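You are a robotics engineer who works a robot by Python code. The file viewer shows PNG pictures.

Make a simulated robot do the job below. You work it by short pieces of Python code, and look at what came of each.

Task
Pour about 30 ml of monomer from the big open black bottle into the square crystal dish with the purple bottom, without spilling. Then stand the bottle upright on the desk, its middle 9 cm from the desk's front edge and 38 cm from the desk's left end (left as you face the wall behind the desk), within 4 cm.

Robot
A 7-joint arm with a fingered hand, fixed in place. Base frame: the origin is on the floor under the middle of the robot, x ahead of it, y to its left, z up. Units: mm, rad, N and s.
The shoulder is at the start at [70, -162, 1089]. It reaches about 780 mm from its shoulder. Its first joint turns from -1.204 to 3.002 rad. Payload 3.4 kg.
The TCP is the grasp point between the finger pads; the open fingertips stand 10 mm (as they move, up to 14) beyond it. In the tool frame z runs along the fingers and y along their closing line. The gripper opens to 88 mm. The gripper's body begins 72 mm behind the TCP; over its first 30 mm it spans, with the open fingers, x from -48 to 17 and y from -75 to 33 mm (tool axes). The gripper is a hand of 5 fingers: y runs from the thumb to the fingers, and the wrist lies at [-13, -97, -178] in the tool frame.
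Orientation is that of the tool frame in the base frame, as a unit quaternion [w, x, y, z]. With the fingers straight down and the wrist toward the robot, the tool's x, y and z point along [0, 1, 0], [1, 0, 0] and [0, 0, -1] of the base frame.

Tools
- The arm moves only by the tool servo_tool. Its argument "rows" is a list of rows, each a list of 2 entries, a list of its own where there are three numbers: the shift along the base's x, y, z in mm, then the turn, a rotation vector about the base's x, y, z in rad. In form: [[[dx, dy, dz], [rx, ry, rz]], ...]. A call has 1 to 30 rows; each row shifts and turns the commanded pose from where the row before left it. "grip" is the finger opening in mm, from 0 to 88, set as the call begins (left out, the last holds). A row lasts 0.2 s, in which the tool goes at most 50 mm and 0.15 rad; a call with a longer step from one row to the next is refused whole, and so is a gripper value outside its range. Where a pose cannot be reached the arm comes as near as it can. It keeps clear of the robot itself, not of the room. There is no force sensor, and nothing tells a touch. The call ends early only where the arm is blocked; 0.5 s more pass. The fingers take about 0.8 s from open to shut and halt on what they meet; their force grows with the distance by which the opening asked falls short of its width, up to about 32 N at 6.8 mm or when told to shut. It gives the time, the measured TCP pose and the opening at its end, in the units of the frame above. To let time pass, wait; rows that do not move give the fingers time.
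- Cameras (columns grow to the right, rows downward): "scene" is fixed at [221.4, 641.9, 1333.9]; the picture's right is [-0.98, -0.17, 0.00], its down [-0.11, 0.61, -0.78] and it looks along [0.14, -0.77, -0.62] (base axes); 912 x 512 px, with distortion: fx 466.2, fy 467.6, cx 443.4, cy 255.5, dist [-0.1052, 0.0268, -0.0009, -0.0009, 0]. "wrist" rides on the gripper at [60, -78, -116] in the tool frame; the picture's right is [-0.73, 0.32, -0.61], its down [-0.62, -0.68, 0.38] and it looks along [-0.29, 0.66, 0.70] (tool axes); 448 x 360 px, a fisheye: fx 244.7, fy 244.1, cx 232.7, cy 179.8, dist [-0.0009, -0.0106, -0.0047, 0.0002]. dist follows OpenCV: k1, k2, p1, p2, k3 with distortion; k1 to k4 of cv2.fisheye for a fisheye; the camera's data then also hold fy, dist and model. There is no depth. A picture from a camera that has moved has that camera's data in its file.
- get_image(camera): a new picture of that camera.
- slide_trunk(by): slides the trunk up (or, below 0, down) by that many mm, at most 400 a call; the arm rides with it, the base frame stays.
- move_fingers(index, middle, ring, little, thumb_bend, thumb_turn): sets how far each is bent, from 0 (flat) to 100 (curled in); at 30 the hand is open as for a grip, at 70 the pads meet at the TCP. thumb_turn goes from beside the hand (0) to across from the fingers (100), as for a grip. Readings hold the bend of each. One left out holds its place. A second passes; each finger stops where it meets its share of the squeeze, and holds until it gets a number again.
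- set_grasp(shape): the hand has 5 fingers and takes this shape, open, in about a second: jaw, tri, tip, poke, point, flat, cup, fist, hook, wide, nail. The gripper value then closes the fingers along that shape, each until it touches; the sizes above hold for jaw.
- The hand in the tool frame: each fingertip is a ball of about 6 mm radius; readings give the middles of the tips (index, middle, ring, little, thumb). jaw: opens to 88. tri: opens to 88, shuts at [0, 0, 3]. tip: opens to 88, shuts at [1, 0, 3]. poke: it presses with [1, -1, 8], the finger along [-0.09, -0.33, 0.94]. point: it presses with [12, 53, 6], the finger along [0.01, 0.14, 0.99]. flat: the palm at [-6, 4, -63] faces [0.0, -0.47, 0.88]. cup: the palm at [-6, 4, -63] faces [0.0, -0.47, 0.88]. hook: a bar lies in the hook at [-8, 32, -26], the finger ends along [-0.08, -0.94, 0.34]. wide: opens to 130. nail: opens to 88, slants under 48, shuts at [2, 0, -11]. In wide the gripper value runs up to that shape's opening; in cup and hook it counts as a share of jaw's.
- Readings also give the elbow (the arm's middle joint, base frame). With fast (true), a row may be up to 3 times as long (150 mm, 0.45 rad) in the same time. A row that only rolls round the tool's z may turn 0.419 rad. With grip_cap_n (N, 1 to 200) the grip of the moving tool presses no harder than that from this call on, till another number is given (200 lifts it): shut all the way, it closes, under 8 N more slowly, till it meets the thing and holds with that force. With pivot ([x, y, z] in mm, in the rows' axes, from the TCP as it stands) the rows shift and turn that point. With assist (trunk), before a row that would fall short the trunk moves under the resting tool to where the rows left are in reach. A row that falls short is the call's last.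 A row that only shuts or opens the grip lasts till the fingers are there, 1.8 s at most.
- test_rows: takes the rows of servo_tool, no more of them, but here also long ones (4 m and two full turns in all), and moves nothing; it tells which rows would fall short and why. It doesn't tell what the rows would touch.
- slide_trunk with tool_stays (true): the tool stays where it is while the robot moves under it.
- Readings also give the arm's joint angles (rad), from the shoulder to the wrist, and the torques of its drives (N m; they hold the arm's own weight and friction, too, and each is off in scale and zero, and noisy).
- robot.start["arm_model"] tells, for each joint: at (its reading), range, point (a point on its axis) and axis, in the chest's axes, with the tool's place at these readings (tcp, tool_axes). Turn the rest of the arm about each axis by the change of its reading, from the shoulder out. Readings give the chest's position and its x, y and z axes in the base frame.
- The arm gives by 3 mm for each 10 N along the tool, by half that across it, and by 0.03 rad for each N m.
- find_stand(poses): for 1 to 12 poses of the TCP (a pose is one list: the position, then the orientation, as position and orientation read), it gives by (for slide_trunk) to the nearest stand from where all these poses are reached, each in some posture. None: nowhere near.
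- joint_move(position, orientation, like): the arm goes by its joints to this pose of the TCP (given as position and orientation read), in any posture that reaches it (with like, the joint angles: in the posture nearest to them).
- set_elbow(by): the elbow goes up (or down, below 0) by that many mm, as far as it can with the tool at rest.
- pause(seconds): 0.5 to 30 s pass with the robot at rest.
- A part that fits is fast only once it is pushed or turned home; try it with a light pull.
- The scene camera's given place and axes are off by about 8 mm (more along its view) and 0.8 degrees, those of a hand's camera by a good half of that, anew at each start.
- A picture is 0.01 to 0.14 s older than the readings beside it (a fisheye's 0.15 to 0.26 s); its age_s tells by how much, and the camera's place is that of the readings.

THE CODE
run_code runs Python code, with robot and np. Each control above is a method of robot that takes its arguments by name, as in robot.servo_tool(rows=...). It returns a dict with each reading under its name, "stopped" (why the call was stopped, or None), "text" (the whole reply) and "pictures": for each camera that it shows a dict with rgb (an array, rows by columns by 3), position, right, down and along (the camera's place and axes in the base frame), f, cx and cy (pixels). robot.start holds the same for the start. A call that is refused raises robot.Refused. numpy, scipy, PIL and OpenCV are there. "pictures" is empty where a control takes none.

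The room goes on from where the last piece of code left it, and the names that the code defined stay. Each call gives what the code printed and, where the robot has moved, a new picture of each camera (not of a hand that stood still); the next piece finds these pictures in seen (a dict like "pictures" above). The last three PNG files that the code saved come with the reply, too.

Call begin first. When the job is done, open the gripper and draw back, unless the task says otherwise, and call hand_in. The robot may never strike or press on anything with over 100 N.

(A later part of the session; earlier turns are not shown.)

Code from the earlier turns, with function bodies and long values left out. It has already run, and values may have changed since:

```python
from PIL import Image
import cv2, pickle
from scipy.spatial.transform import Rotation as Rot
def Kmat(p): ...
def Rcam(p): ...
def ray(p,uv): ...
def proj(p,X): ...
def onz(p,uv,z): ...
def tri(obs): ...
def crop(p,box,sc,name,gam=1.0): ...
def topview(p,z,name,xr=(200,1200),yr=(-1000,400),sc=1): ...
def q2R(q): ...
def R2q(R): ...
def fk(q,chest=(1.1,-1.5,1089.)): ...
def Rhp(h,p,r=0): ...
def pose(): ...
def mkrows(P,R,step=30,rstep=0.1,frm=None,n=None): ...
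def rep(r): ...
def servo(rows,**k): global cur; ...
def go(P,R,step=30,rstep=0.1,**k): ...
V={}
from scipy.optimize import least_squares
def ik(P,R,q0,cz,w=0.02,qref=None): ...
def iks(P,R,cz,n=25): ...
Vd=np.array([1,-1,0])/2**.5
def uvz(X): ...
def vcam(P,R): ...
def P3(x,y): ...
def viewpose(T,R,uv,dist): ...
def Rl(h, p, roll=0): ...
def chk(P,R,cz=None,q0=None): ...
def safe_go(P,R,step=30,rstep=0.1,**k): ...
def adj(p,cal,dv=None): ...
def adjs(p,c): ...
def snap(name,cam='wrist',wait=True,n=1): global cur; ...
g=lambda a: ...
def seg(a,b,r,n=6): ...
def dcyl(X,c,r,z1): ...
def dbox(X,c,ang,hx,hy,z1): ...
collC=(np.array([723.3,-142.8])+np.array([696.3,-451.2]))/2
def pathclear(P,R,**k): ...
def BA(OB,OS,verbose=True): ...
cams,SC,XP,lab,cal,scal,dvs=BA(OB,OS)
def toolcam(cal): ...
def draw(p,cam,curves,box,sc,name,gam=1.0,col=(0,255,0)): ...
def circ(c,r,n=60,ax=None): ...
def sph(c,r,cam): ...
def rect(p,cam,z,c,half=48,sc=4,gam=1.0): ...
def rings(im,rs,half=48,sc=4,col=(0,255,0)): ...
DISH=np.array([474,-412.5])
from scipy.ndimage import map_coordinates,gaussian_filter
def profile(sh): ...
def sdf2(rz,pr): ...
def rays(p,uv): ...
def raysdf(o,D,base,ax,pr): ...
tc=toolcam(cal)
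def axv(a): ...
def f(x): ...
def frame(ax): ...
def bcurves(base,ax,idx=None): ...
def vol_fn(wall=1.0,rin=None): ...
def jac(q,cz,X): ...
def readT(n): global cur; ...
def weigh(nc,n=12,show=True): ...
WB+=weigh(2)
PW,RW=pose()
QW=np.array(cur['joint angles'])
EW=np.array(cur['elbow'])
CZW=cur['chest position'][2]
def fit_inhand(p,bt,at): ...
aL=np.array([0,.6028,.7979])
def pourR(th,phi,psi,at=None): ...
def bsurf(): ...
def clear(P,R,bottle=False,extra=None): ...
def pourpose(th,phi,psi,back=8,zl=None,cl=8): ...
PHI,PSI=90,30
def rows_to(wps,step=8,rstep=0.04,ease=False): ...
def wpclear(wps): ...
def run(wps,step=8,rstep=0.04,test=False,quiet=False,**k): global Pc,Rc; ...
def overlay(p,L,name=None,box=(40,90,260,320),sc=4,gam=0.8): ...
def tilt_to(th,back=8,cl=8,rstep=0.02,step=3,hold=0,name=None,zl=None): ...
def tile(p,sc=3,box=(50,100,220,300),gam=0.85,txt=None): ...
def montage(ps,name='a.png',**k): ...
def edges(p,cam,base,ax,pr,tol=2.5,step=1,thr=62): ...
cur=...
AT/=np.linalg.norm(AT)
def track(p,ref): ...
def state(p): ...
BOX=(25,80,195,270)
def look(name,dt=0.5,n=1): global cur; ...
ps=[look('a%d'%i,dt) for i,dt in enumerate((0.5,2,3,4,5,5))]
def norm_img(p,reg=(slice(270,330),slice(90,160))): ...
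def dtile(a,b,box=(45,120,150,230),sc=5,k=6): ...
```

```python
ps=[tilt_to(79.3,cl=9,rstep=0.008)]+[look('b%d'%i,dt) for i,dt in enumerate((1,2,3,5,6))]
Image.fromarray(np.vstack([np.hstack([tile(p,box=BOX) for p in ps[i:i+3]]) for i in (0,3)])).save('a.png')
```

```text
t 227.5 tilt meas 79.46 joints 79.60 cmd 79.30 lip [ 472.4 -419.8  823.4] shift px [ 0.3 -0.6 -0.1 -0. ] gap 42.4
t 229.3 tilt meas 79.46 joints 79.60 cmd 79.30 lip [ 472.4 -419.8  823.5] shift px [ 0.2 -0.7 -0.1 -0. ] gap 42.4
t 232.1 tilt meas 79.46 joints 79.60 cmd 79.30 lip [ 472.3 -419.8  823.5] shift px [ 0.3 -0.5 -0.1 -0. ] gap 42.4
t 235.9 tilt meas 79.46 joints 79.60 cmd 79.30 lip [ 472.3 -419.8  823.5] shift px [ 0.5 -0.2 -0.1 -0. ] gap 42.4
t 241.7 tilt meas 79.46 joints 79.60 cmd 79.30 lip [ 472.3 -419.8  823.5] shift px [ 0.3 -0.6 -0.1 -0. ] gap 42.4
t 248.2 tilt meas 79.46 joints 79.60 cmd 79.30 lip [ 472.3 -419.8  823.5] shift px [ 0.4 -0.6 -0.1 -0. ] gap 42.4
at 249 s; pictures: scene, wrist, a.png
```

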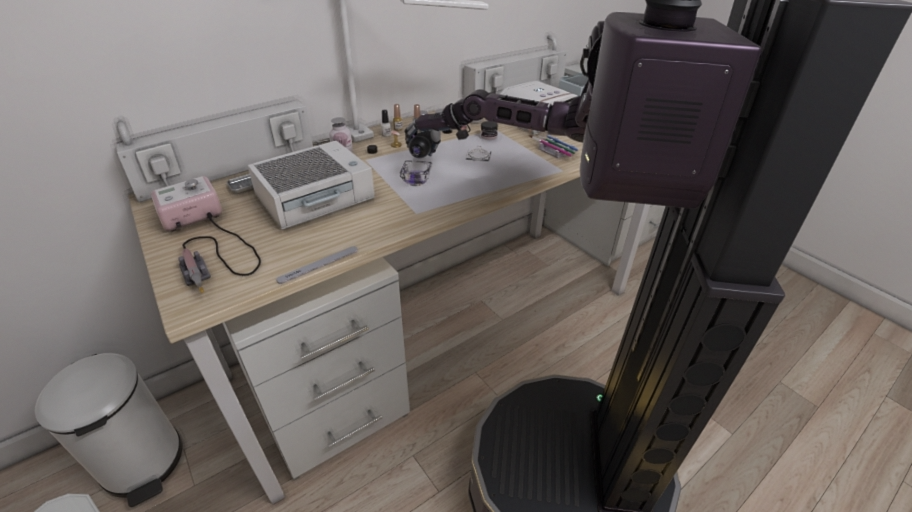

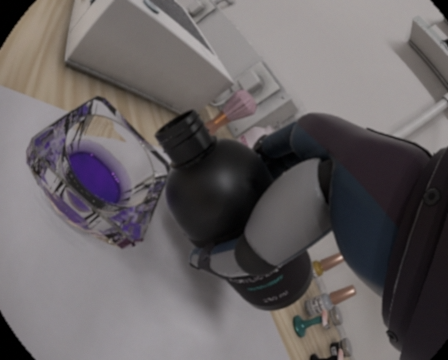

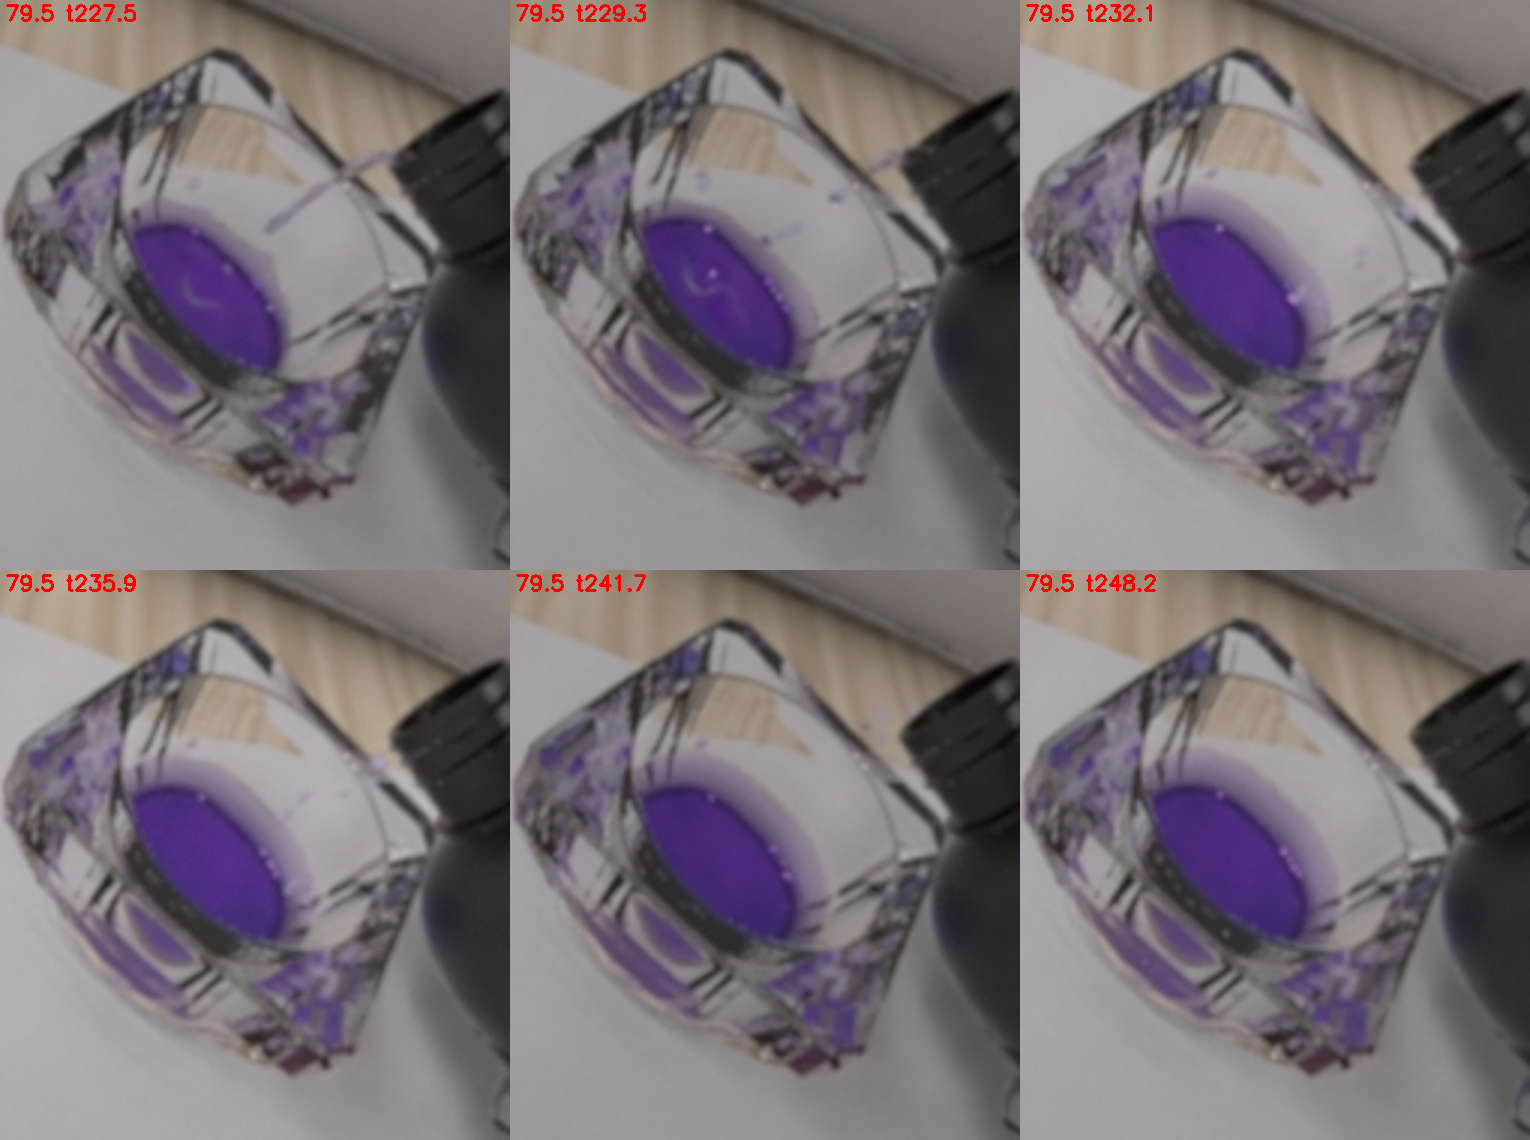

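```python
p=look('b9',0.5,n=2);T1=cur['time']
ps=[]
for t,zl in ((72,None),(60,None),(45,876)):
    P,R,Lw=pourpose(t,PHI,PSI,back=8,cl=9,zl=zl);run([(P,R)],5,0.03,quiet=True);ps.append(look('c%d'%t,1.5,n=4))
montage(ps,box=(25,90,205,310))
```

```text
t 249.1 tilt meas 79.46 joints 79.60 cmd 79.30 lip [ 472.3 -419.8  823.5] shift px [ 0.4 -0.6 -0.  -0. ] gap 42.4
t 252.5 tilt meas 72.18 joints 72.32 cmd 72.00 lip [ 473.5 -420.   829.7] shift px [ 0.8 -0.7 -0.2 -0.1] gap 42.4
t 255.8 tilt meas 60.22 joints 60.36 cmd 60.00 lip [ 473.2 -420.4  840.6] shift px [ 0.9 -0.7 -0.2 -0.1] gap 42.4
t 259.4 tilt meas 45.05 joints 45.34 cmd 45.00 lip [ 473.4 -418.5  875.6] shift px [ 1.4 -0.6 -0.2 -0.1] gap 42.4
at 259 s; pictures: scene, wrist, a.png
```

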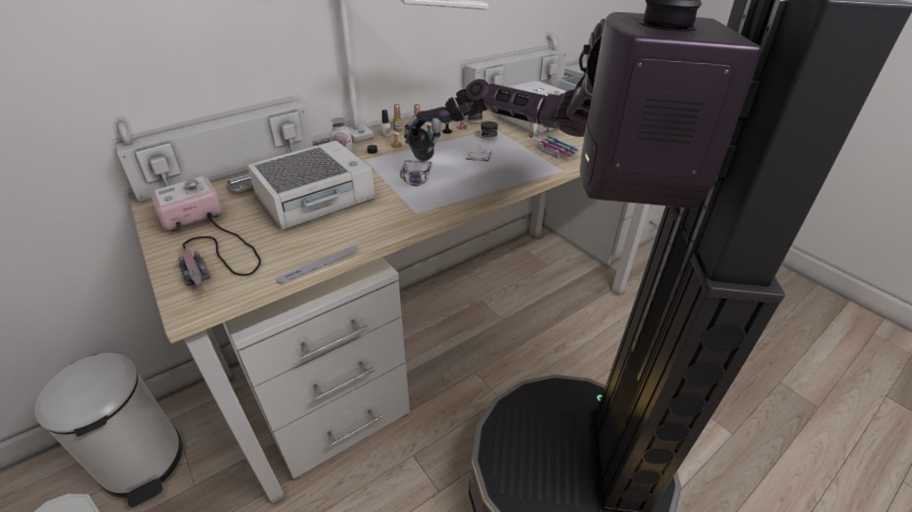

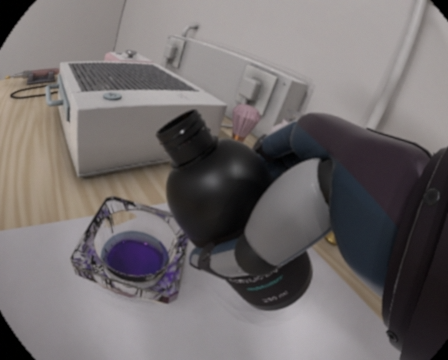

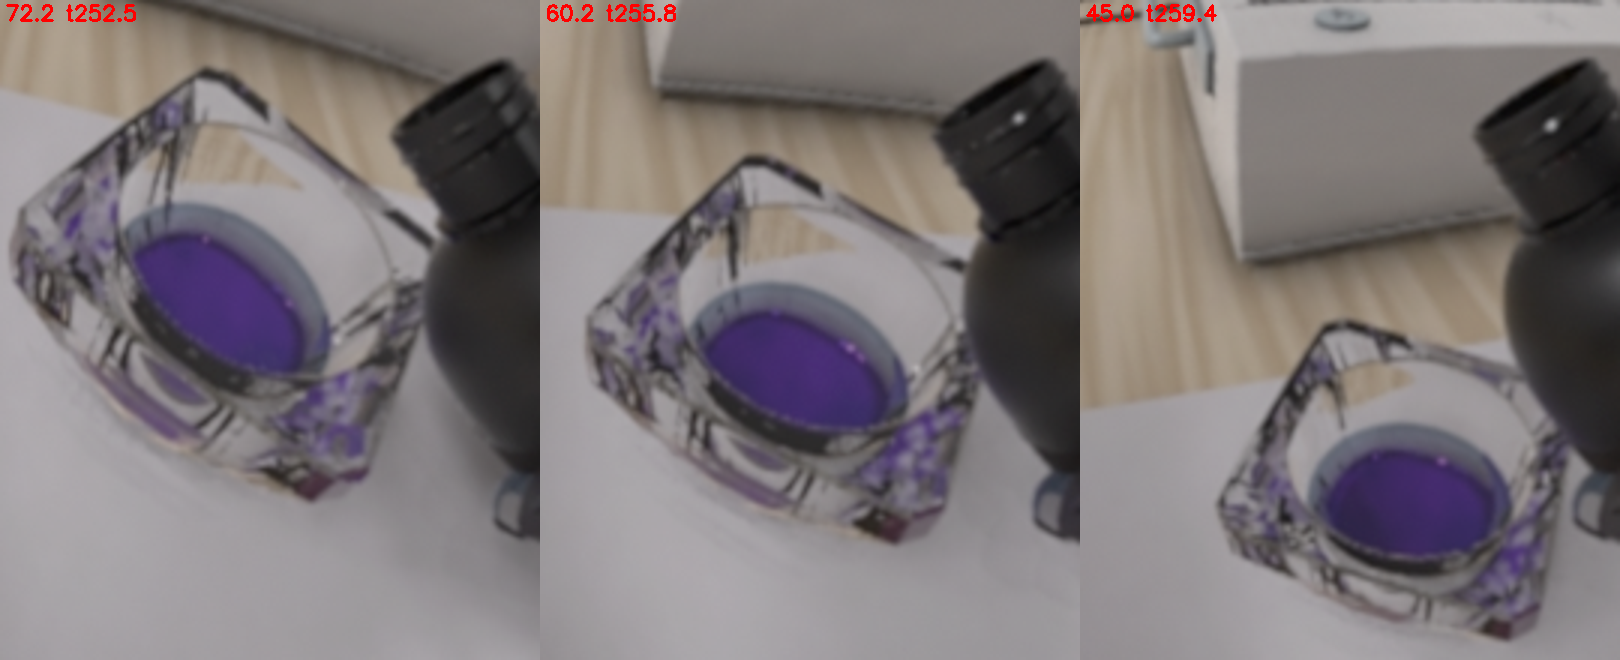

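```python
w=pourpose(32,PHI,PSI,back=18,zl=912)[:2];print(wpclear([w]));run([w],7,0.035,quiet=True);look('c32',1.0,n=4)
wps=[pourpose(15,PHI,PSI,back=45,zl=965)[:2],(np.array([501,-509,915.3]),RW)];print(wpclear(wps));run(wps,7,0.035,test=True)
print(QW,EW,CZW)
```

```text
{'desk': 21.0, 'dish': 20.5, 'coll': 133.9, 'cap': 137.0, 'stand': 115.6, 'stand2': 121.2, 'stand3': 150.2, 'lid': 84.7, 'brush': 141.3}
t 262.1 tilt meas 31.95 joints 32.36 cmd 32.00 lip [ 474.6 -428.7  912.4] shift px [ 1.3 -0.5 -0.1 -0. ] gap 42.4
{'desk': 41.0, 'dish': 29.2, 'coll': 138.8, 'cap': 144.7, 'stand': 114.7, 'stand2': 115.3, 'stand3': 134.4, 'lid': 91.8, 'brush': 142.5}
t 268.1 stop None pos [499.5, -507.6, 914.7] gap 42.4 q [-0.093, 0.805, 0.454, 1.349, 1.737, -0.522, 0.384] elbow [74.8, -391.7, 952.9] chest 1158.6
  meas-cmd [-1.5  1.4 -0.6] [-0.127 -0.282  0.296]
[-0.068  0.78   0.482  1.349  1.681 -0.559  0.41 ] [  79.7 -387.4  949.2] 1158.0
at 268 s; pictures: scene, wrist
```

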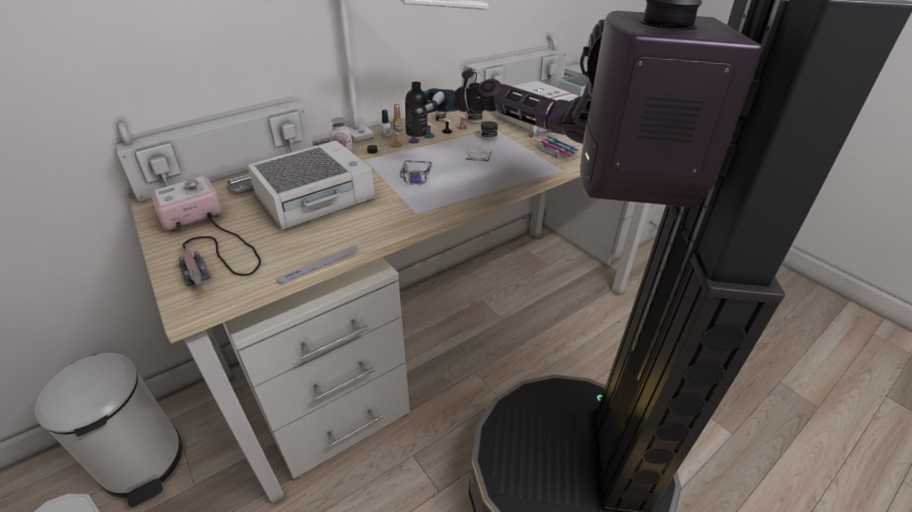

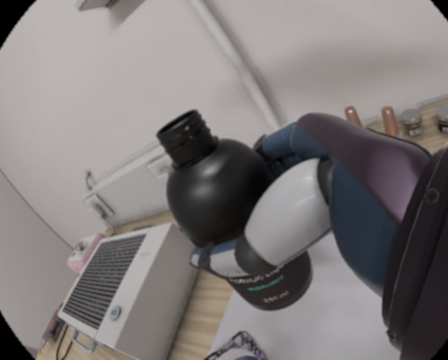

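```python
W1=weigh(4)
def gtau(q,m):
    P,R,pts=fk(q);sh=pts[1];el=pts[3];wr=pts[5];out=np.zeros(7)
    parts=[(sh+(el-sh)*0.55,m[0],3),(el+(wr-el)*0.55,m[1],5),(wr+R@aL*m[4],m[2],7),(P+R@np.array([-32,-6,0.]),m[3],7)]
    for X,mm,nj in parts:
        J=jac(q,1089.,X)[0][:,2]/1000*9.81*mm;J[nj:]=0;out+=J
    return out
sig=np.array([.2,.2,.2,.2,.028,.028,.028])
def wdiff(A,B,m):
    def mean(Wl): return np.mean([np.array(t)-gtau(np.array(q),m) for s_,t,q in Wl],0)
    q=np.array(A[0][2]);g=gtau(q,[0,0,0,1,0]);d=mean(B)-mean(A);w=1/sig**2
    print('per joint g',(d/g*1000).round(1),'sd',(sig*np.sqrt(1/(12*len(A))+1/(12*len(B)))/abs(g)*1000).round(1))
    est=(d*g*w).sum()/(g*g*w).sum()*1000;sd=np.sqrt(1/(12*len(A))+1/(12*len(B)))/np.sqrt((g*g*w).sum())*1000;print('grams',est.round(1),'+-',sd.round(1));return est
Tm=np.mean([t for _,t,_ in WB],0);Qm=np.mean([q for _,_,q in WB],0)
r=least_squares(lambda m:np.r_[(gtau(Qm,m)-Tm)/(0.05*abs(Tm)+sig),(m-np.array([2,1.5,1.2,.19,60]))/[1.5,1,1,.02,30]],np.array([2,1.5,1.2,.19,60]));M=r.x;print(M,gtau(Qm,M),Tm)
wdiff(WB,W1,M)
```

```text
1 [ 4.837 11.762  5.174  4.597  0.524  0.741  0.017] [-0.108  0.833  0.454  1.381  1.716 -0.511  0.445]
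-1 [ 4.713 11.693  4.988  4.593  0.542  0.654  0.045] [-0.086  0.803  0.454  1.346  1.733 -0.525  0.38 ]
1 [ 4.783 11.701  5.115  4.521  0.549  0.726  0.028] [-0.103  0.831  0.456  1.374  1.716 -0.517  0.44 ]
-1 [ 4.776 11.61   4.895  4.61   0.553  0.669  0.017] [-0.084  0.801  0.456  1.346  1.731 -0.529  0.382]
1 [ 4.739 11.79   5.152  4.38   0.543  0.725  0.033] [-0.105  0.829  0.459  1.379  1.71  -0.517  0.445]
-1 [ 4.803 11.698  4.827  4.577  0.566  0.651  0.038] [-0.082  0.799  0.459  1.344  1.73  -0.532  0.38 ]
1 [ 4.671 11.839  5.267  4.517  0.523  0.723  0.022] [-0.11   0.838  0.447  1.377  1.726 -0.504  0.442]
-1 [ 4.78  11.754  4.981  4.619  0.543  0.682  0.035] [-0.091  0.808  0.45   1.346  1.744 -0.52   0.379]
[ 3.275  0.651  1.324  0.185 67.869] [ 5.664 11.439  4.655  4.317  0.618  0.682  0.053] [ 4.893 11.748  4.957  4.717  0.575  0.74   0.028]
per joint g [-10.8 -23.5 -23.8 -13.4 -16.  -19.2   5.3] sd [ 6.6  8.1  8.6  9.3  3.7  3.6 13.1]
grams -16.9 +- 2.1
at 334 s; pictures: scene, wrist
```

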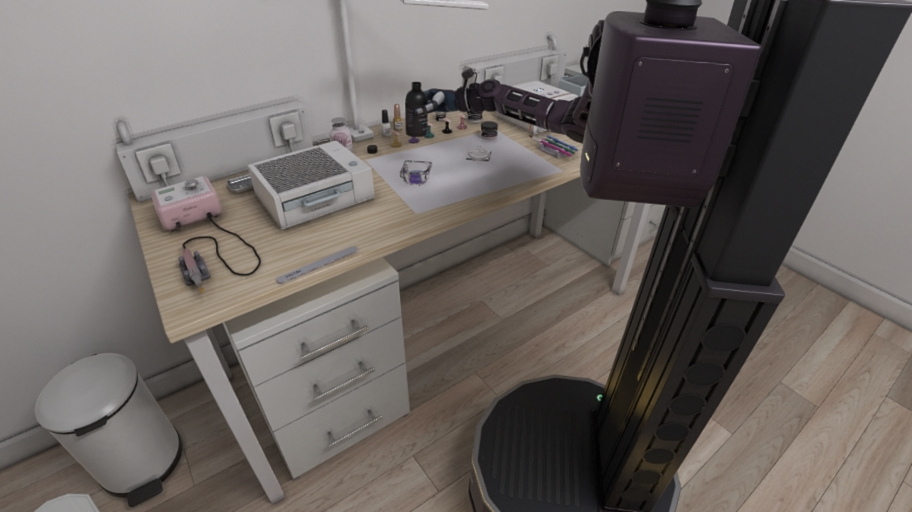

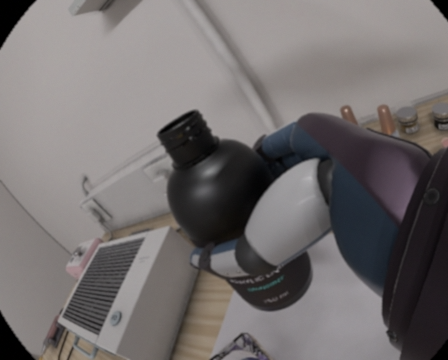

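```python
Image.fromarray(np.vstack([np.hstack([rings(rect(V[v],adj(V[v],cal),z,DISH,half=40,sc=4.5),[r_],half=40,sc=4.5) for v in ('c72','c60','c45','c32')]) for z,r_ in ((792,29),(768,24.5),(762,22))])).save('b.png')
crop(V['c32'],(100,215,250,350),7,'a.png')
```

```text
at 334 s; pictures: b.png, a.png
```

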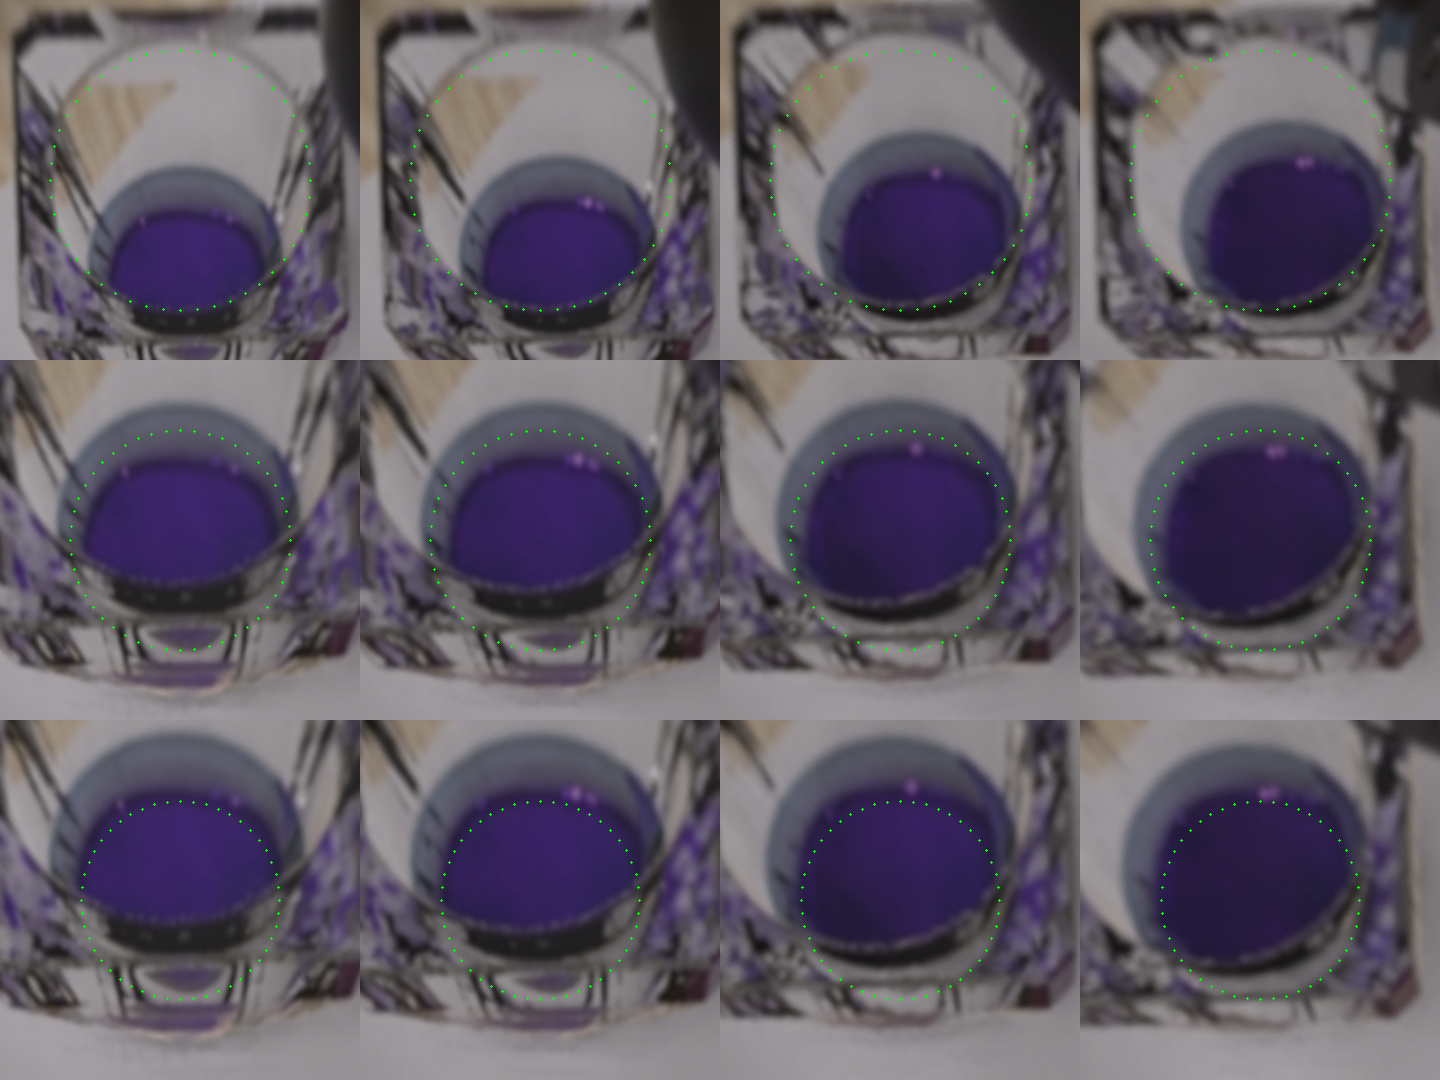

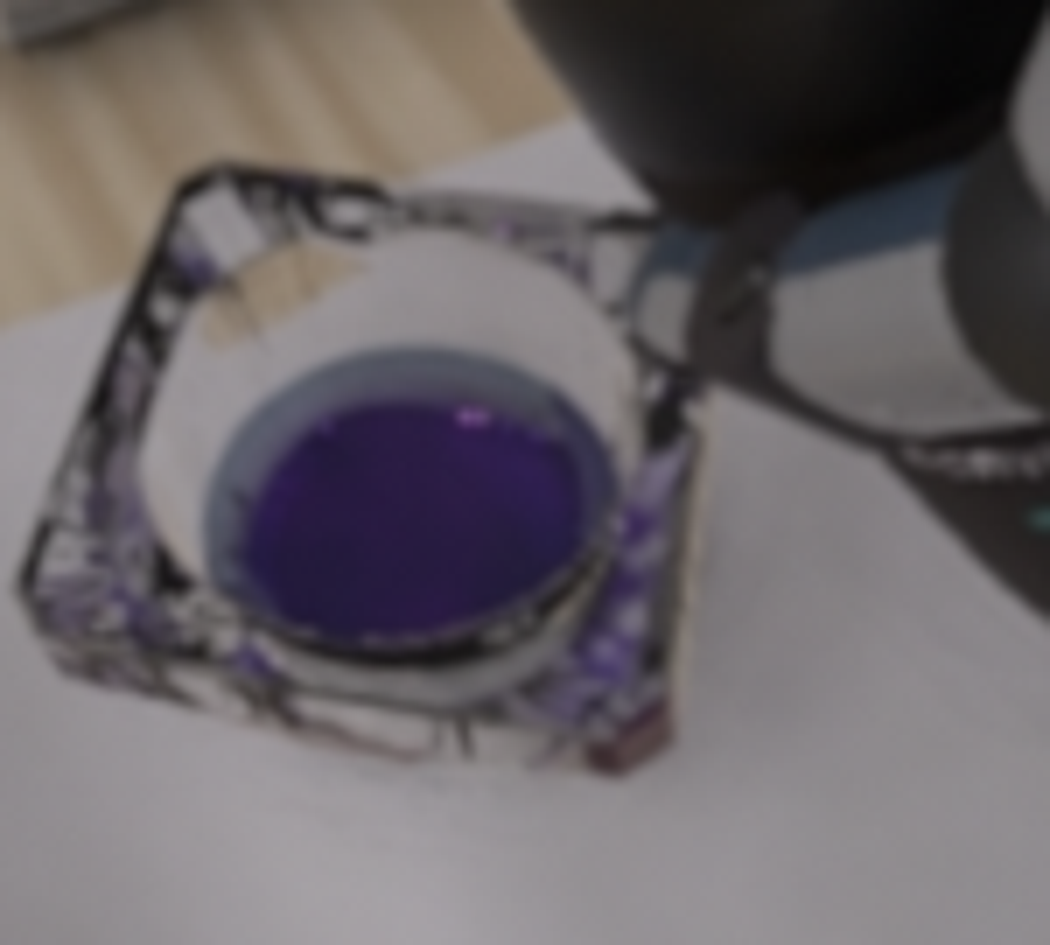

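```python
def radial(p,cam,c,z,r0,angs,span=4.5,feat=None):
    a=p['rgb'].astype(float);f=feat(a);rs=np.arange(r0-span,r0+span,0.1);out=[]
    for t in np.radians(angs):
        acc=[]
        for dt in (-0.03,0,0.03):
            uv=proj(cam,np.c_[c[0]+rs*np.cos(t+dt),c[1]+rs*np.sin(t+dt),0*rs+z]);acc.append(map_coordinates(f,[uv[:,1],uv[:,0]],order=3))
        out.append(np.mean(acc,0))
    return rs,np.array(out)
from scipy.ndimage import gaussian_filter1d
def pts_from(p,cam,c,z,r0,angs,mode,span=4.5,feat=lambda a:a[...,0]):
    rs,pr=radial(p,cam,c,z,r0,angs,span,feat);out=[]
    for t,v in zip(np.radians(angs),pr):
        if mode=='rise': s_=gaussian_filter1d(v,3,order=1)
        elif mode=='fall': s_=-gaussian_filter1d(v,3,order=1)
        else: s_=gaussian_filter1d(v,4,order=2)
        i=s_[4:-4].argmax()+4;out.append(proj(cam,[c[0]+rs[i]*np.cos(t),c[1]+rs[i]*np.sin(t),z])[0])
    return np.array(out)
C1=(475.2,-412.3)
EP={}
for v in ('c72','c60','c45','c32'):
    p=V[v];cam=adj(p,cal)
    liq=pts_from(p,cam,C1,771,26.5,np.arange(-60,86,6),'rise',3.5)
    far=pts_from(p,cam,C1,792.5,29.3,np.arange(-55,70,6),'ridge',2.5,lambda a:a.mean(2))
    near=pts_from(p,cam,C1,792.5,29,np.arange(165,215,5),'fall',3,lambda a:a[...,2]-a[...,1])
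    EP[v]=(liq,far,near)
def showpts(v,sets,sc=5):
    u=proj(adj(V[v],cal),np.r_[DISH,780])[0].astype(int);box=(u[0]-65,u[1]-65,u[0]+65,u[1]+65)
    im=draw(V[v],tc,[],box,sc,None,0.8)
    for S,col in zip(sets,((255,0,0),(0,255,0),(255,255,0),(0,255,255))):
        for q in S: cv2.circle(im,tuple(((q+.5-box[:2])*sc).astype(int).tolist()),2,col,-1)
    return im
ims=[showpts(v,EP[v]) for v in EP];Image.fromarray(np.vstack([np.hstack(ims[:2]),np.hstack(ims[2:])])).save('a.png')
```

```text
at 334 s; pictures: a.png
```

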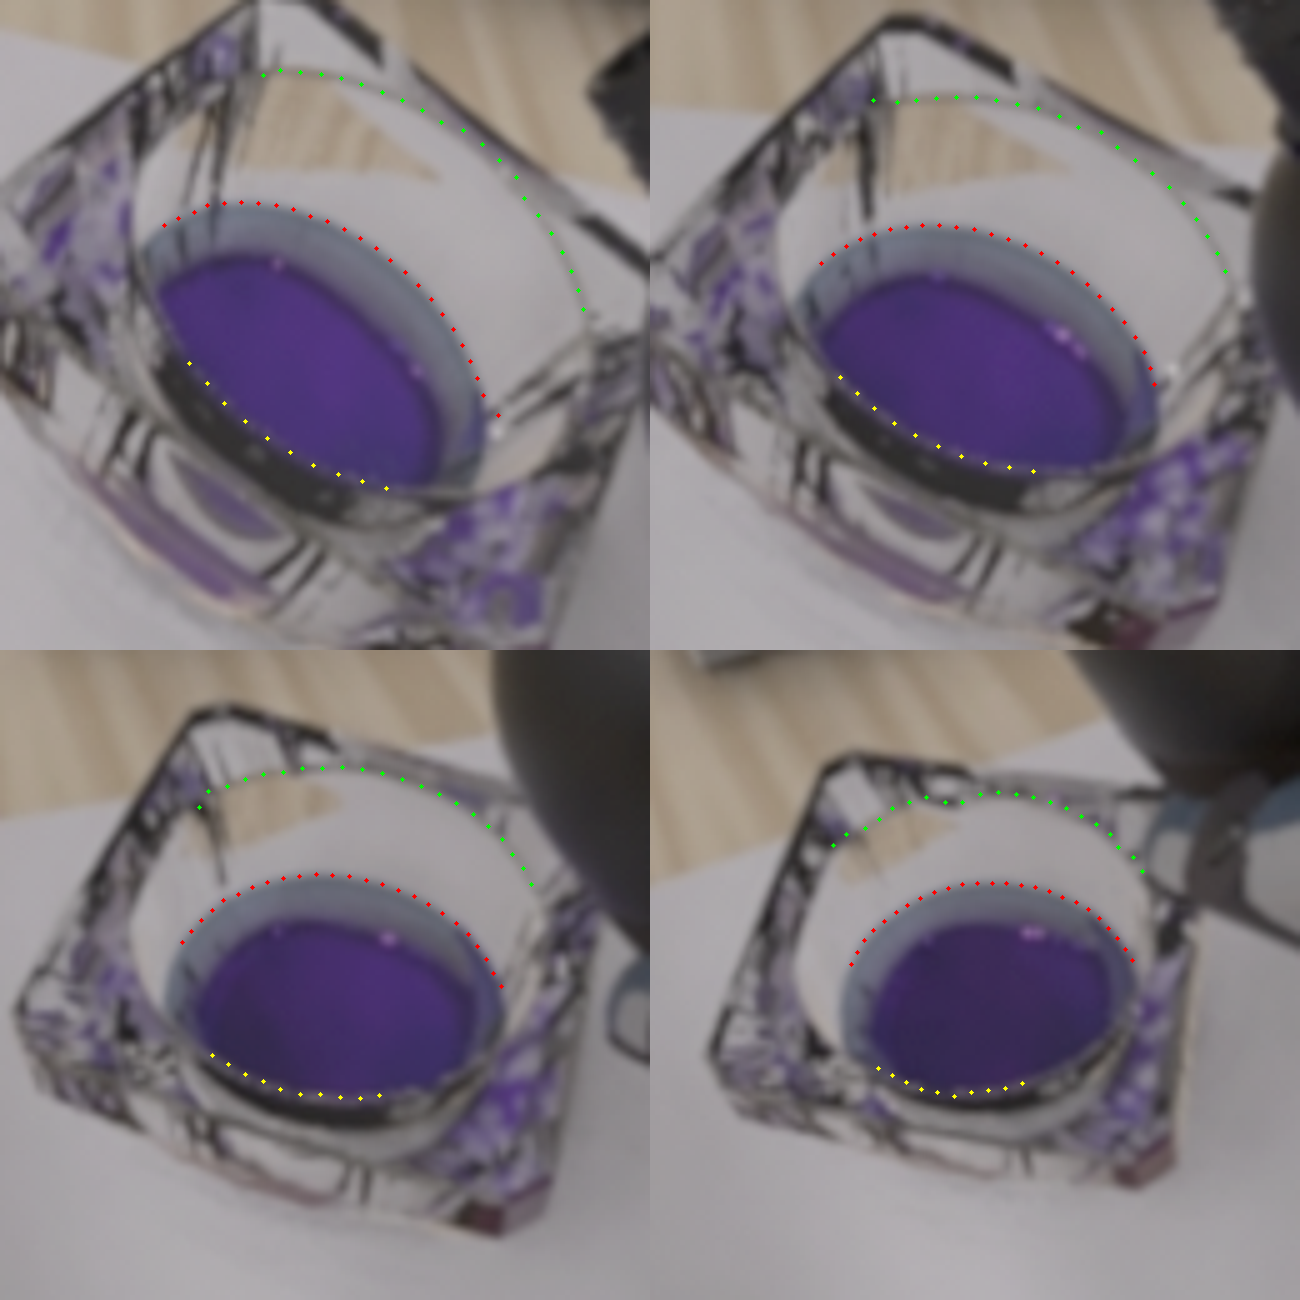

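```python
def getpts(v,zl,rl,a0=-60,a1=86,feat=lambda a:a[...,0],span=3.5):
    p=V[v];cam=adj(p,cal)
    return (pts_from(p,cam,C1,zl,rl,np.arange(a0,a1,5),'rise',span,feat) if zl else None,pts_from(p,cam,C1,792.5,29.3,np.arange(-55,70,6),'ridge',2.5,lambda a:a.mean(2)),pts_from(p,cam,C1,792.5,29,np.arange(165,215,5),'fall',3,lambda a:a[...,2]-a[...,1]))
EP['c45']=getpts('c45',771,26.5,-75,125);EP['c32']=getpts('c32',771,26.5,-90,135);EP['c60']=getpts('c60',771,26.5,-70,100)
EP['a5']=getpts('a5',762,22.5,-70,80,span=3)
EP['b9']=getpts('b9',771,26.5,-50,60,lambda a:a[...,1],3)
grp={'c72':0,'c60':0,'c45':0,'c32':0,'a5':1,'b9':2}
def fitdish(EP,grp):
    vs=list(grp);ng=max(grp.values())+1;cm={v:adj(V[v],cal) for v in vs};Dd={v:[None if S is None else rays(cm[v],S) for S in EP[v]] for v in vs}
    def rr(o,D,z,c): X=o+D*((z-o[2])/D[:,2])[:,None];return np.hypot(X[:,0]-c[0],X[:,1]-c[1])
    def f(x):
        c=x[:2];zr,r1,r2=x[2:5];r=[(r1-r2)/0.3,(zr-792.5)/1]
        for i,v in enumerate(vs):
            dv=x[5+2*ng+3*i:8+2*ng+3*i];o=cm[v]['position']+dv;zl,rl=x[5+2*grp[v]:7+2*grp[v]];l,fa,ne=Dd[v]
            r+=list((rr(o,l,zl,c)-rl)/0.15)+list((rr(o,fa,zr,c)-r1)/0.3)+list((rr(o,ne,zr,c)-r2)/0.3)+list(dv/1.0)
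        return np.array(r)
    x0=np.r_[C1,792.5,29.3,29.3,np.tile([770,26.],ng),np.zeros(3*len(vs))]
    r=least_squares(f,x0,loss='soft_l1');sd=np.sqrt(np.diag(np.linalg.inv(r.jac.T@r.jac)))
    print('centre, zrim, r',r.x[:5]);print('levels (z,r)',r.x[5:5+2*ng].reshape(-1,2),'sd',sd[5:5+2*ng],'med res',np.median(abs(r.fun)));return r.x
x=fitdish(EP,grp)
Image.fromarray(np.hstack([showpts(v,EP[v]) for v in ('a5','b9')])).save('a.png')
```

```text
centre, zrim, r [ 402.015 -422.325  857.854    9.499    9.574]
levels (z,r) [[850.851   8.499]
 [848.007   7.199]
 [850.592   8.743]] sd [6.403 1.447 6.887 1.243 6.452 1.534] med res 0.2603275588874462
at 334 s; pictures: a.png
```

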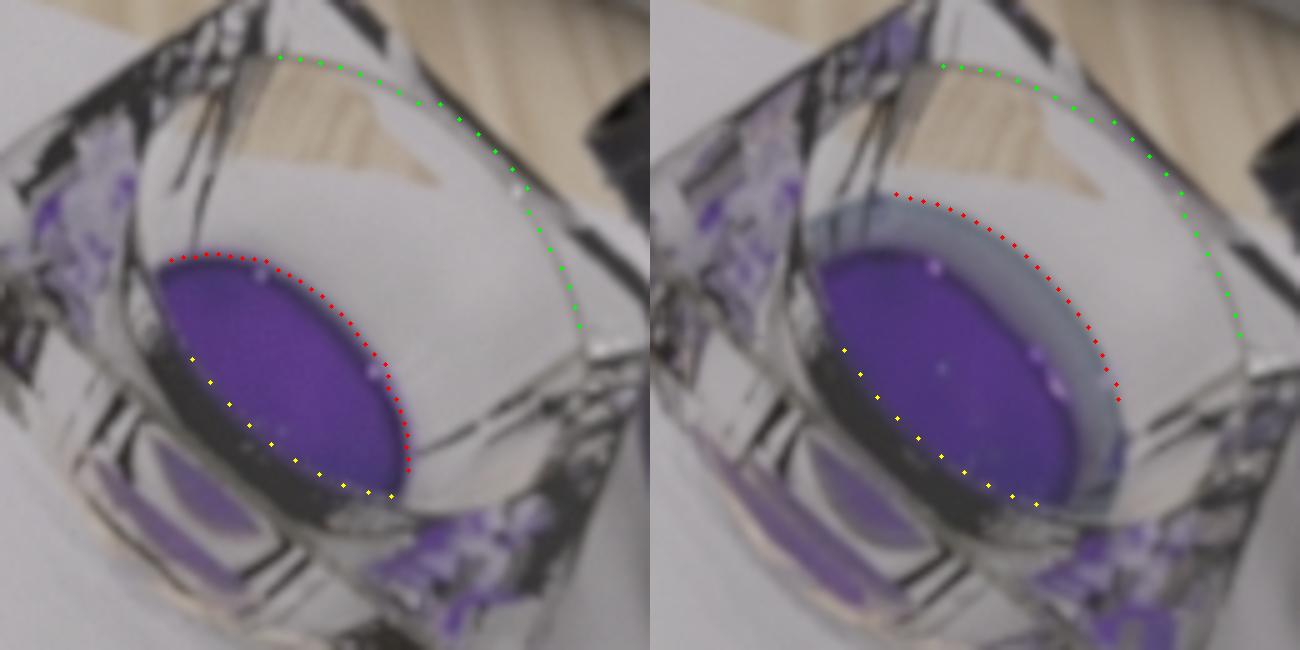

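```python
def fitdish(EP,grp,zr=792.5):
    vs=list(grp);ng=max(grp.values())+1;cm={v:adj(V[v],cal) for v in vs};Dd={v:[None if S is None else rays(cm[v],S) for S in EP[v]] for v in vs}
    def rr(o,D,z,c,r0):
        t=(z-o[2])/D[:,2];X=o+D*t[:,None];e=(np.hypot(X[:,0]-c[0],X[:,1]-c[1])-r0)*160/t;return e
    rob=lambda e:np.sign(e)*np.sqrt(np.log1p(e*e))
    def f(x):
        c=x[:2];r1,r2=x[3:5];r=[(r1-r2)/0.3,(x[2]-zr)/0.01]
        for i,v in enumerate(vs):
            dv=x[5+2*ng+3*i:8+2*ng+3*i];o=cm[v]['position']+dv;zl,rl=x[5+2*grp[v]:7+2*grp[v]];l,fa,ne=Dd[v]
            r+=list(rob(rr(o,l,zl,c,rl)/0.25))+list(rob(rr(o,fa,zr,c,r1)/0.4))+list(rob(rr(o,ne,zr,c,r2)/0.4))+list(dv/1.0)
        return np.array(r)
    x0=np.r_[C1,zr,29.3,29.3,np.tile([770,26.],ng),np.zeros(3*len(vs))]
    for v in vs:
        if v=='a5': x0[5+2*grp[v]:7+2*grp[v]]=[762,22.5]
    r=least_squares(f,x0);sd=np.sqrt(np.diag(np.linalg.inv(r.jac.T@r.jac)))
    print('centre, zrim, r',r.x[:5]);print('levels (z,r)',r.x[5:5+2*ng].reshape(-1,2).tolist(),'sd',sd[5:5+2*ng],'med res',np.median(abs(r.fun)));print(r.x[5+2*ng:].reshape(-1,3).round(1).tolist());return r.x
x=fitdish(EP,grp)
```

```text
centre, zrim, r [ 475.122 -412.749  792.5     29.979   29.98 ]
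levels (z,r) [[770.7421772604007, 26.677287007853405], [761.7258442836788, 22.778758813366565], [770.0079720092189, 27.438313099764546]] sd [0.209 0.125 0.378 0.281 0.652 0.697] med res 0.3758191641788177
[[0.8, -0.2, -0.3], [0.0, 0.8, -0.1], [-1.1, -0.0, -0.2], [-0.5, -0.4, -0.5], [0.3, -1.0, 1.0], [0.5, 0.7, 0.6]]
at 334 s; pictures: none, as the robot has not moved
```

```python
def relpose(a,b,show=None):
    pa,pb=V[a],V[b];ca=adj(pa,cal);ga,gb=[cv2.cvtColor(np.clip(norm_img(p),0,255).astype(np.uint8),cv2.COLOR_RGB2GRAY) for p in (pa,pb)]
    m=np.zeros(ga.shape,np.uint8);m[5:88,20:150]=255;m[5:105,150:420]=255;m[255:345,305:375]=255
    pts=cv2.goodFeaturesToTrack(ga,150,0.01,5,mask=m).reshape(-1,2);pts=pts[np.hypot(pts[:,0]-232,pts[:,1]-180)<245]
    D=rays(ca,pts.astype(float));o=ca['position']
    # march rays against desk, wall and collector box
    t=np.arange(100,1200,2.);X=o+D[:,None,:]*t[None,:,None];Xf=X.reshape(-1,3)
    hit=((Xf[:,2]<752)|(Xf@Vd>1000)|(dbox(Xf,collC,np.radians(45),120,102,835)<0)).reshape(len(D),-1);X=X[np.arange(len(D)),hit.argmax(1)]
    cb=adj(pb,cal);g0=proj(cb,X).astype(np.float32)
    p2,st,er=cv2.calcOpticalFlowPyrLK(ga,gb,pts.astype(np.float32),g0.copy(),winSize=(15,15),maxLevel=1,flags=cv2.OPTFLOW_USE_INITIAL_FLOW)
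    ok=st.ravel()==1
    f=lambda x:np.r_[((proj(adj(pb,cal,x),X[ok])-p2[ok])/0.2).ravel(),x[:3]/1.5]
    r=least_squares(f,np.zeros(6),loss='cauchy',x_scale=[1,1,1,.003,.003,.003])
    Rb=Rot.from_rotvec(r.x[3:]).as_matrix()@pb['R'];tl=lambda R:np.degrees(np.arccos((R@AT)[2]))
    print(a,b,ok.sum(),'med',np.median(abs(r.fun)).round(2),'dv',r.x[:3].round(1),'tilt a %.2f b(read) %.2f b(img) %.2f'%(tl(pa['R']),tl(pb['R']),tl(Rb)));return r.x
for b in ('p75.0','p76.0','p77.0','p78.0','a0','p79.3','b0','b4','b9'): relpose('a5',b)
```

```text
a5 p75.0 85 med 0.87 dv [ 1.2  1.7 -1.3] tilt a 77.88 b(read) 75.19 b(img) 75.35
a5 p76.0 85 med 0.72 dv [ 1.1  1.6 -1. ] tilt a 77.88 b(read) 76.23 b(img) 76.39
a5 p77.0 85 med 0.45 dv [1.8 0.6 0.2] tilt a 77.88 b(read) 76.99 b(img) 77.02
a5 p78.0 85 med 0.06 dv [ 0.  0. -0.] tilt a 77.88 b(read) 77.88 b(img) 77.88
a5 a0 85 med 0.12 dv [ 0.  0. -0.] tilt a 77.88 b(read) 77.88 b(img) 77.88
a5 p79.3 85 med 0.59 dv [ 0.5  1.6 -0.6] tilt a 77.88 b(read) 79.46 b(img) 79.52
a5 b0 85 med 0.61 dv [ 0.5  1.5 -0.6] tilt a 77.88 b(read) 79.46 b(img) 79.51
a5 b4 85 med 0.6 dv [ 0.5  1.5 -0.6] tilt a 77.88 b(read) 79.46 b(img) 79.51
a5 b9 85 med 0.57 dv [ 0.5  1.5 -0.6] tilt a 77.88 b(read) 79.46 b(img) 79.51
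at 334 s; pictures: none, as the robot has not moved
```

```python
dvb=relpose('a5','b9')
def wallstrip(v,dv,feat):
    p=V[v];cam=adj(p,cal,dv);cam['position']=cam['position']+np.array([0.3,-1,1.0]);a=norm_img(p);f=feat(a)
    zs=np.arange(757,778,0.1);rs=np.interp(zs,[757,761.7,770.7,792.5],[18.5,22.8,26.7,30]);acc=[]
    for t in np.radians(np.arange(-10,31,2)):
        uv=proj(cam,np.c_[475.1+rs*np.cos(t),-412.7+rs*np.sin(t),zs]);acc.append(map_coordinates(f,[uv[:,1],uv[:,0]],order=3))
    return zs,np.median(acc,0)
import matplotlib;matplotlib.use('Agg');import matplotlib.pyplot as plt
fig,ax=plt.subplots(2,1,figsize=(13,11))
dv76=relpose('a5','p76.0')
for v,dv in [('p76.0',dv76)]+[(v,np.zeros(6)) for v in ('p78.0','a0','a2','a4','a5')]:
    ax[0].plot(*wallstrip(v,dv,lambda a:a[...,1]),label=v+' %.1f'%V[v]['t'])
for v,dv in [('a5',np.zeros(6))]+[(v,dvb) for v in ('p79.3','b0','b1','b2','b3','b4','b9')]:
    ax[1].plot(*wallstrip(v,dv,lambda a:a[...,1]),label=v+' %.1f'%V[v]['t'])
for a in ax:a.legend();a.grid();a.set_xticks(range(757,779))
plt.tight_layout();plt.savefig('a.png')
```

```text
a5 b9 85 med 0.57 dv [ 0.5  1.5 -0.6] tilt a 77.88 b(read) 79.46 b(img) 79.51
Traceback (most recent call last):
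  File "code64", line 9, in <module>
    import matplotlib;matplotlib.use('Agg');import matplotlib.pyplot as plt
    ^^^^^^^^^^^^^^^^^
ModuleNotFoundError: No module named 'matplotlib'
at 334 s; pictures: none, as the robot has not moved
```

```python
def plot(curves,x0,x1,y0,y1,W=1300,H=520):
    im=np.full((H,W,3),255,np.uint8);cols=[(0,0,0),(255,0,0),(0,160,0),(0,0,255),(255,140,0),(160,0,160),(0,170,170),(120,120,120)]
    for x in range(int(x0),int(x1)+1):
        u=int((x-x0)/(x1-x0)*W);cv2.line(im,(u,0),(u,H),(220,220,220));cv2.putText(im,str(x),(u,H-5),0,0.5,(0,0,0))
    for i,(l,xs,ys) in enumerate(curves):
        P=np.c_[(xs-x0)/(x1-x0)*W,H-(ys-y0)/(y1-y0)*H].astype(np.int32);cv2.polylines(im,[P],False,cols[i%8],2,cv2.LINE_AA);cv2.putText(im,l,(10,20+22*i),0,0.6,cols[i%8],2)
    return im
dv76=relpose('a5','p76.0');G=lambda a:a[...,1]
A=plot([(v+' %.1f'%V[v]['t'],*wallstrip(v,dv,G)) for v,dv in [('p76.0',dv76)]+[(v,np.zeros(6)) for v in ('p78.0','a0','a2','a4','a5')]],757,778,10,175)
B=plot([(v+' %.1f'%V[v]['t'],*wallstrip(v,dv,G)) for v,dv in [('a5',np.zeros(6))]+[(v,dvb) for v in ('p79.3','b0','b1','b2','b3','b4','b9')]],757,778,10,175)
Image.fromarray(np.vstack([A,B])).save('a.png')
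```

```text
a5 p76.0 85 med 0.72 dv [ 1.1  1.6 -1. ] tilt a 77.88 b(read) 76.23 b(img) 76.39
at 334 s; pictures: a.png
```

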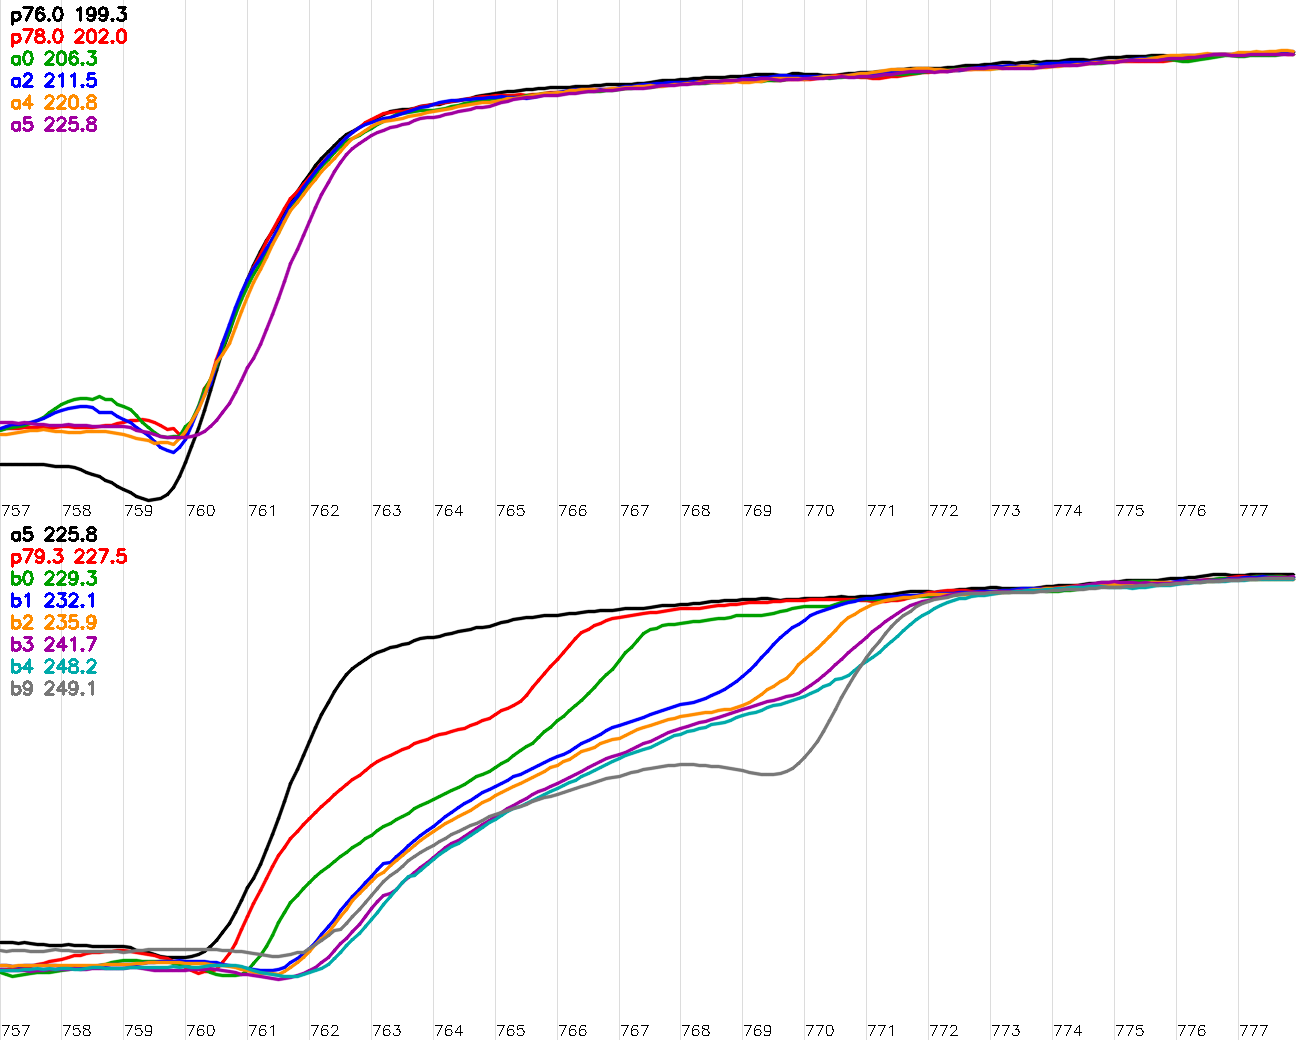

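```python
dv77=relpose('a5','p77.0')
def camreg(v,dv):
    c=adj(V[v],cal,dv);c['position']=c['position']+np.array([0.3,-1,1.0]);return c
C2=(475.1,-412.7)
def rn(v,dv,z,sc=6):
    p=dict(rgb=norm_img(V[v]));return rect(p,camreg(v,dv),z,C2,half=30,sc=sc)
z=760
ref=rn('p76.0',dv76,z);ims=[]
for v,dv in (('p77.0',dv77),('p78.0',np.zeros(6)),('a0',np.zeros(6)),('a1',np.zeros(6)),('a2',np.zeros(6)),('a3',np.zeros(6)),('a4',np.zeros(6)),('a5',np.zeros(6))):
    d=(rn(v,dv,z)-ref)[...,1];im=np.clip(70+d*5,0,255).astype(np.uint8);im=np.dstack([im]*3);im=rings(np.ascontiguousarray(im),[0.1,10,20,24],half=30,sc=6);cv2.putText(im,v,(5,20),0,0.7,(255,0,0),2);ims.append(im)
Image.fromarray(np.vstack([np.hstack(ims[:4]),np.hstack(ims[4:])])).save('a.png')
print(V['a5']['L']+[0.3,-1,1],camreg('a5',np.zeros(6))['position'])
```

```text
a5 p77.0 85 med 0.45 dv [1.8 0.6 0.2] tilt a 77.88 b(read) 76.99 b(img) 77.02
[ 474.83  -419.375  825.485] [ 368.547 -413.039  882.547]
at 334 s; pictures: a.png
```

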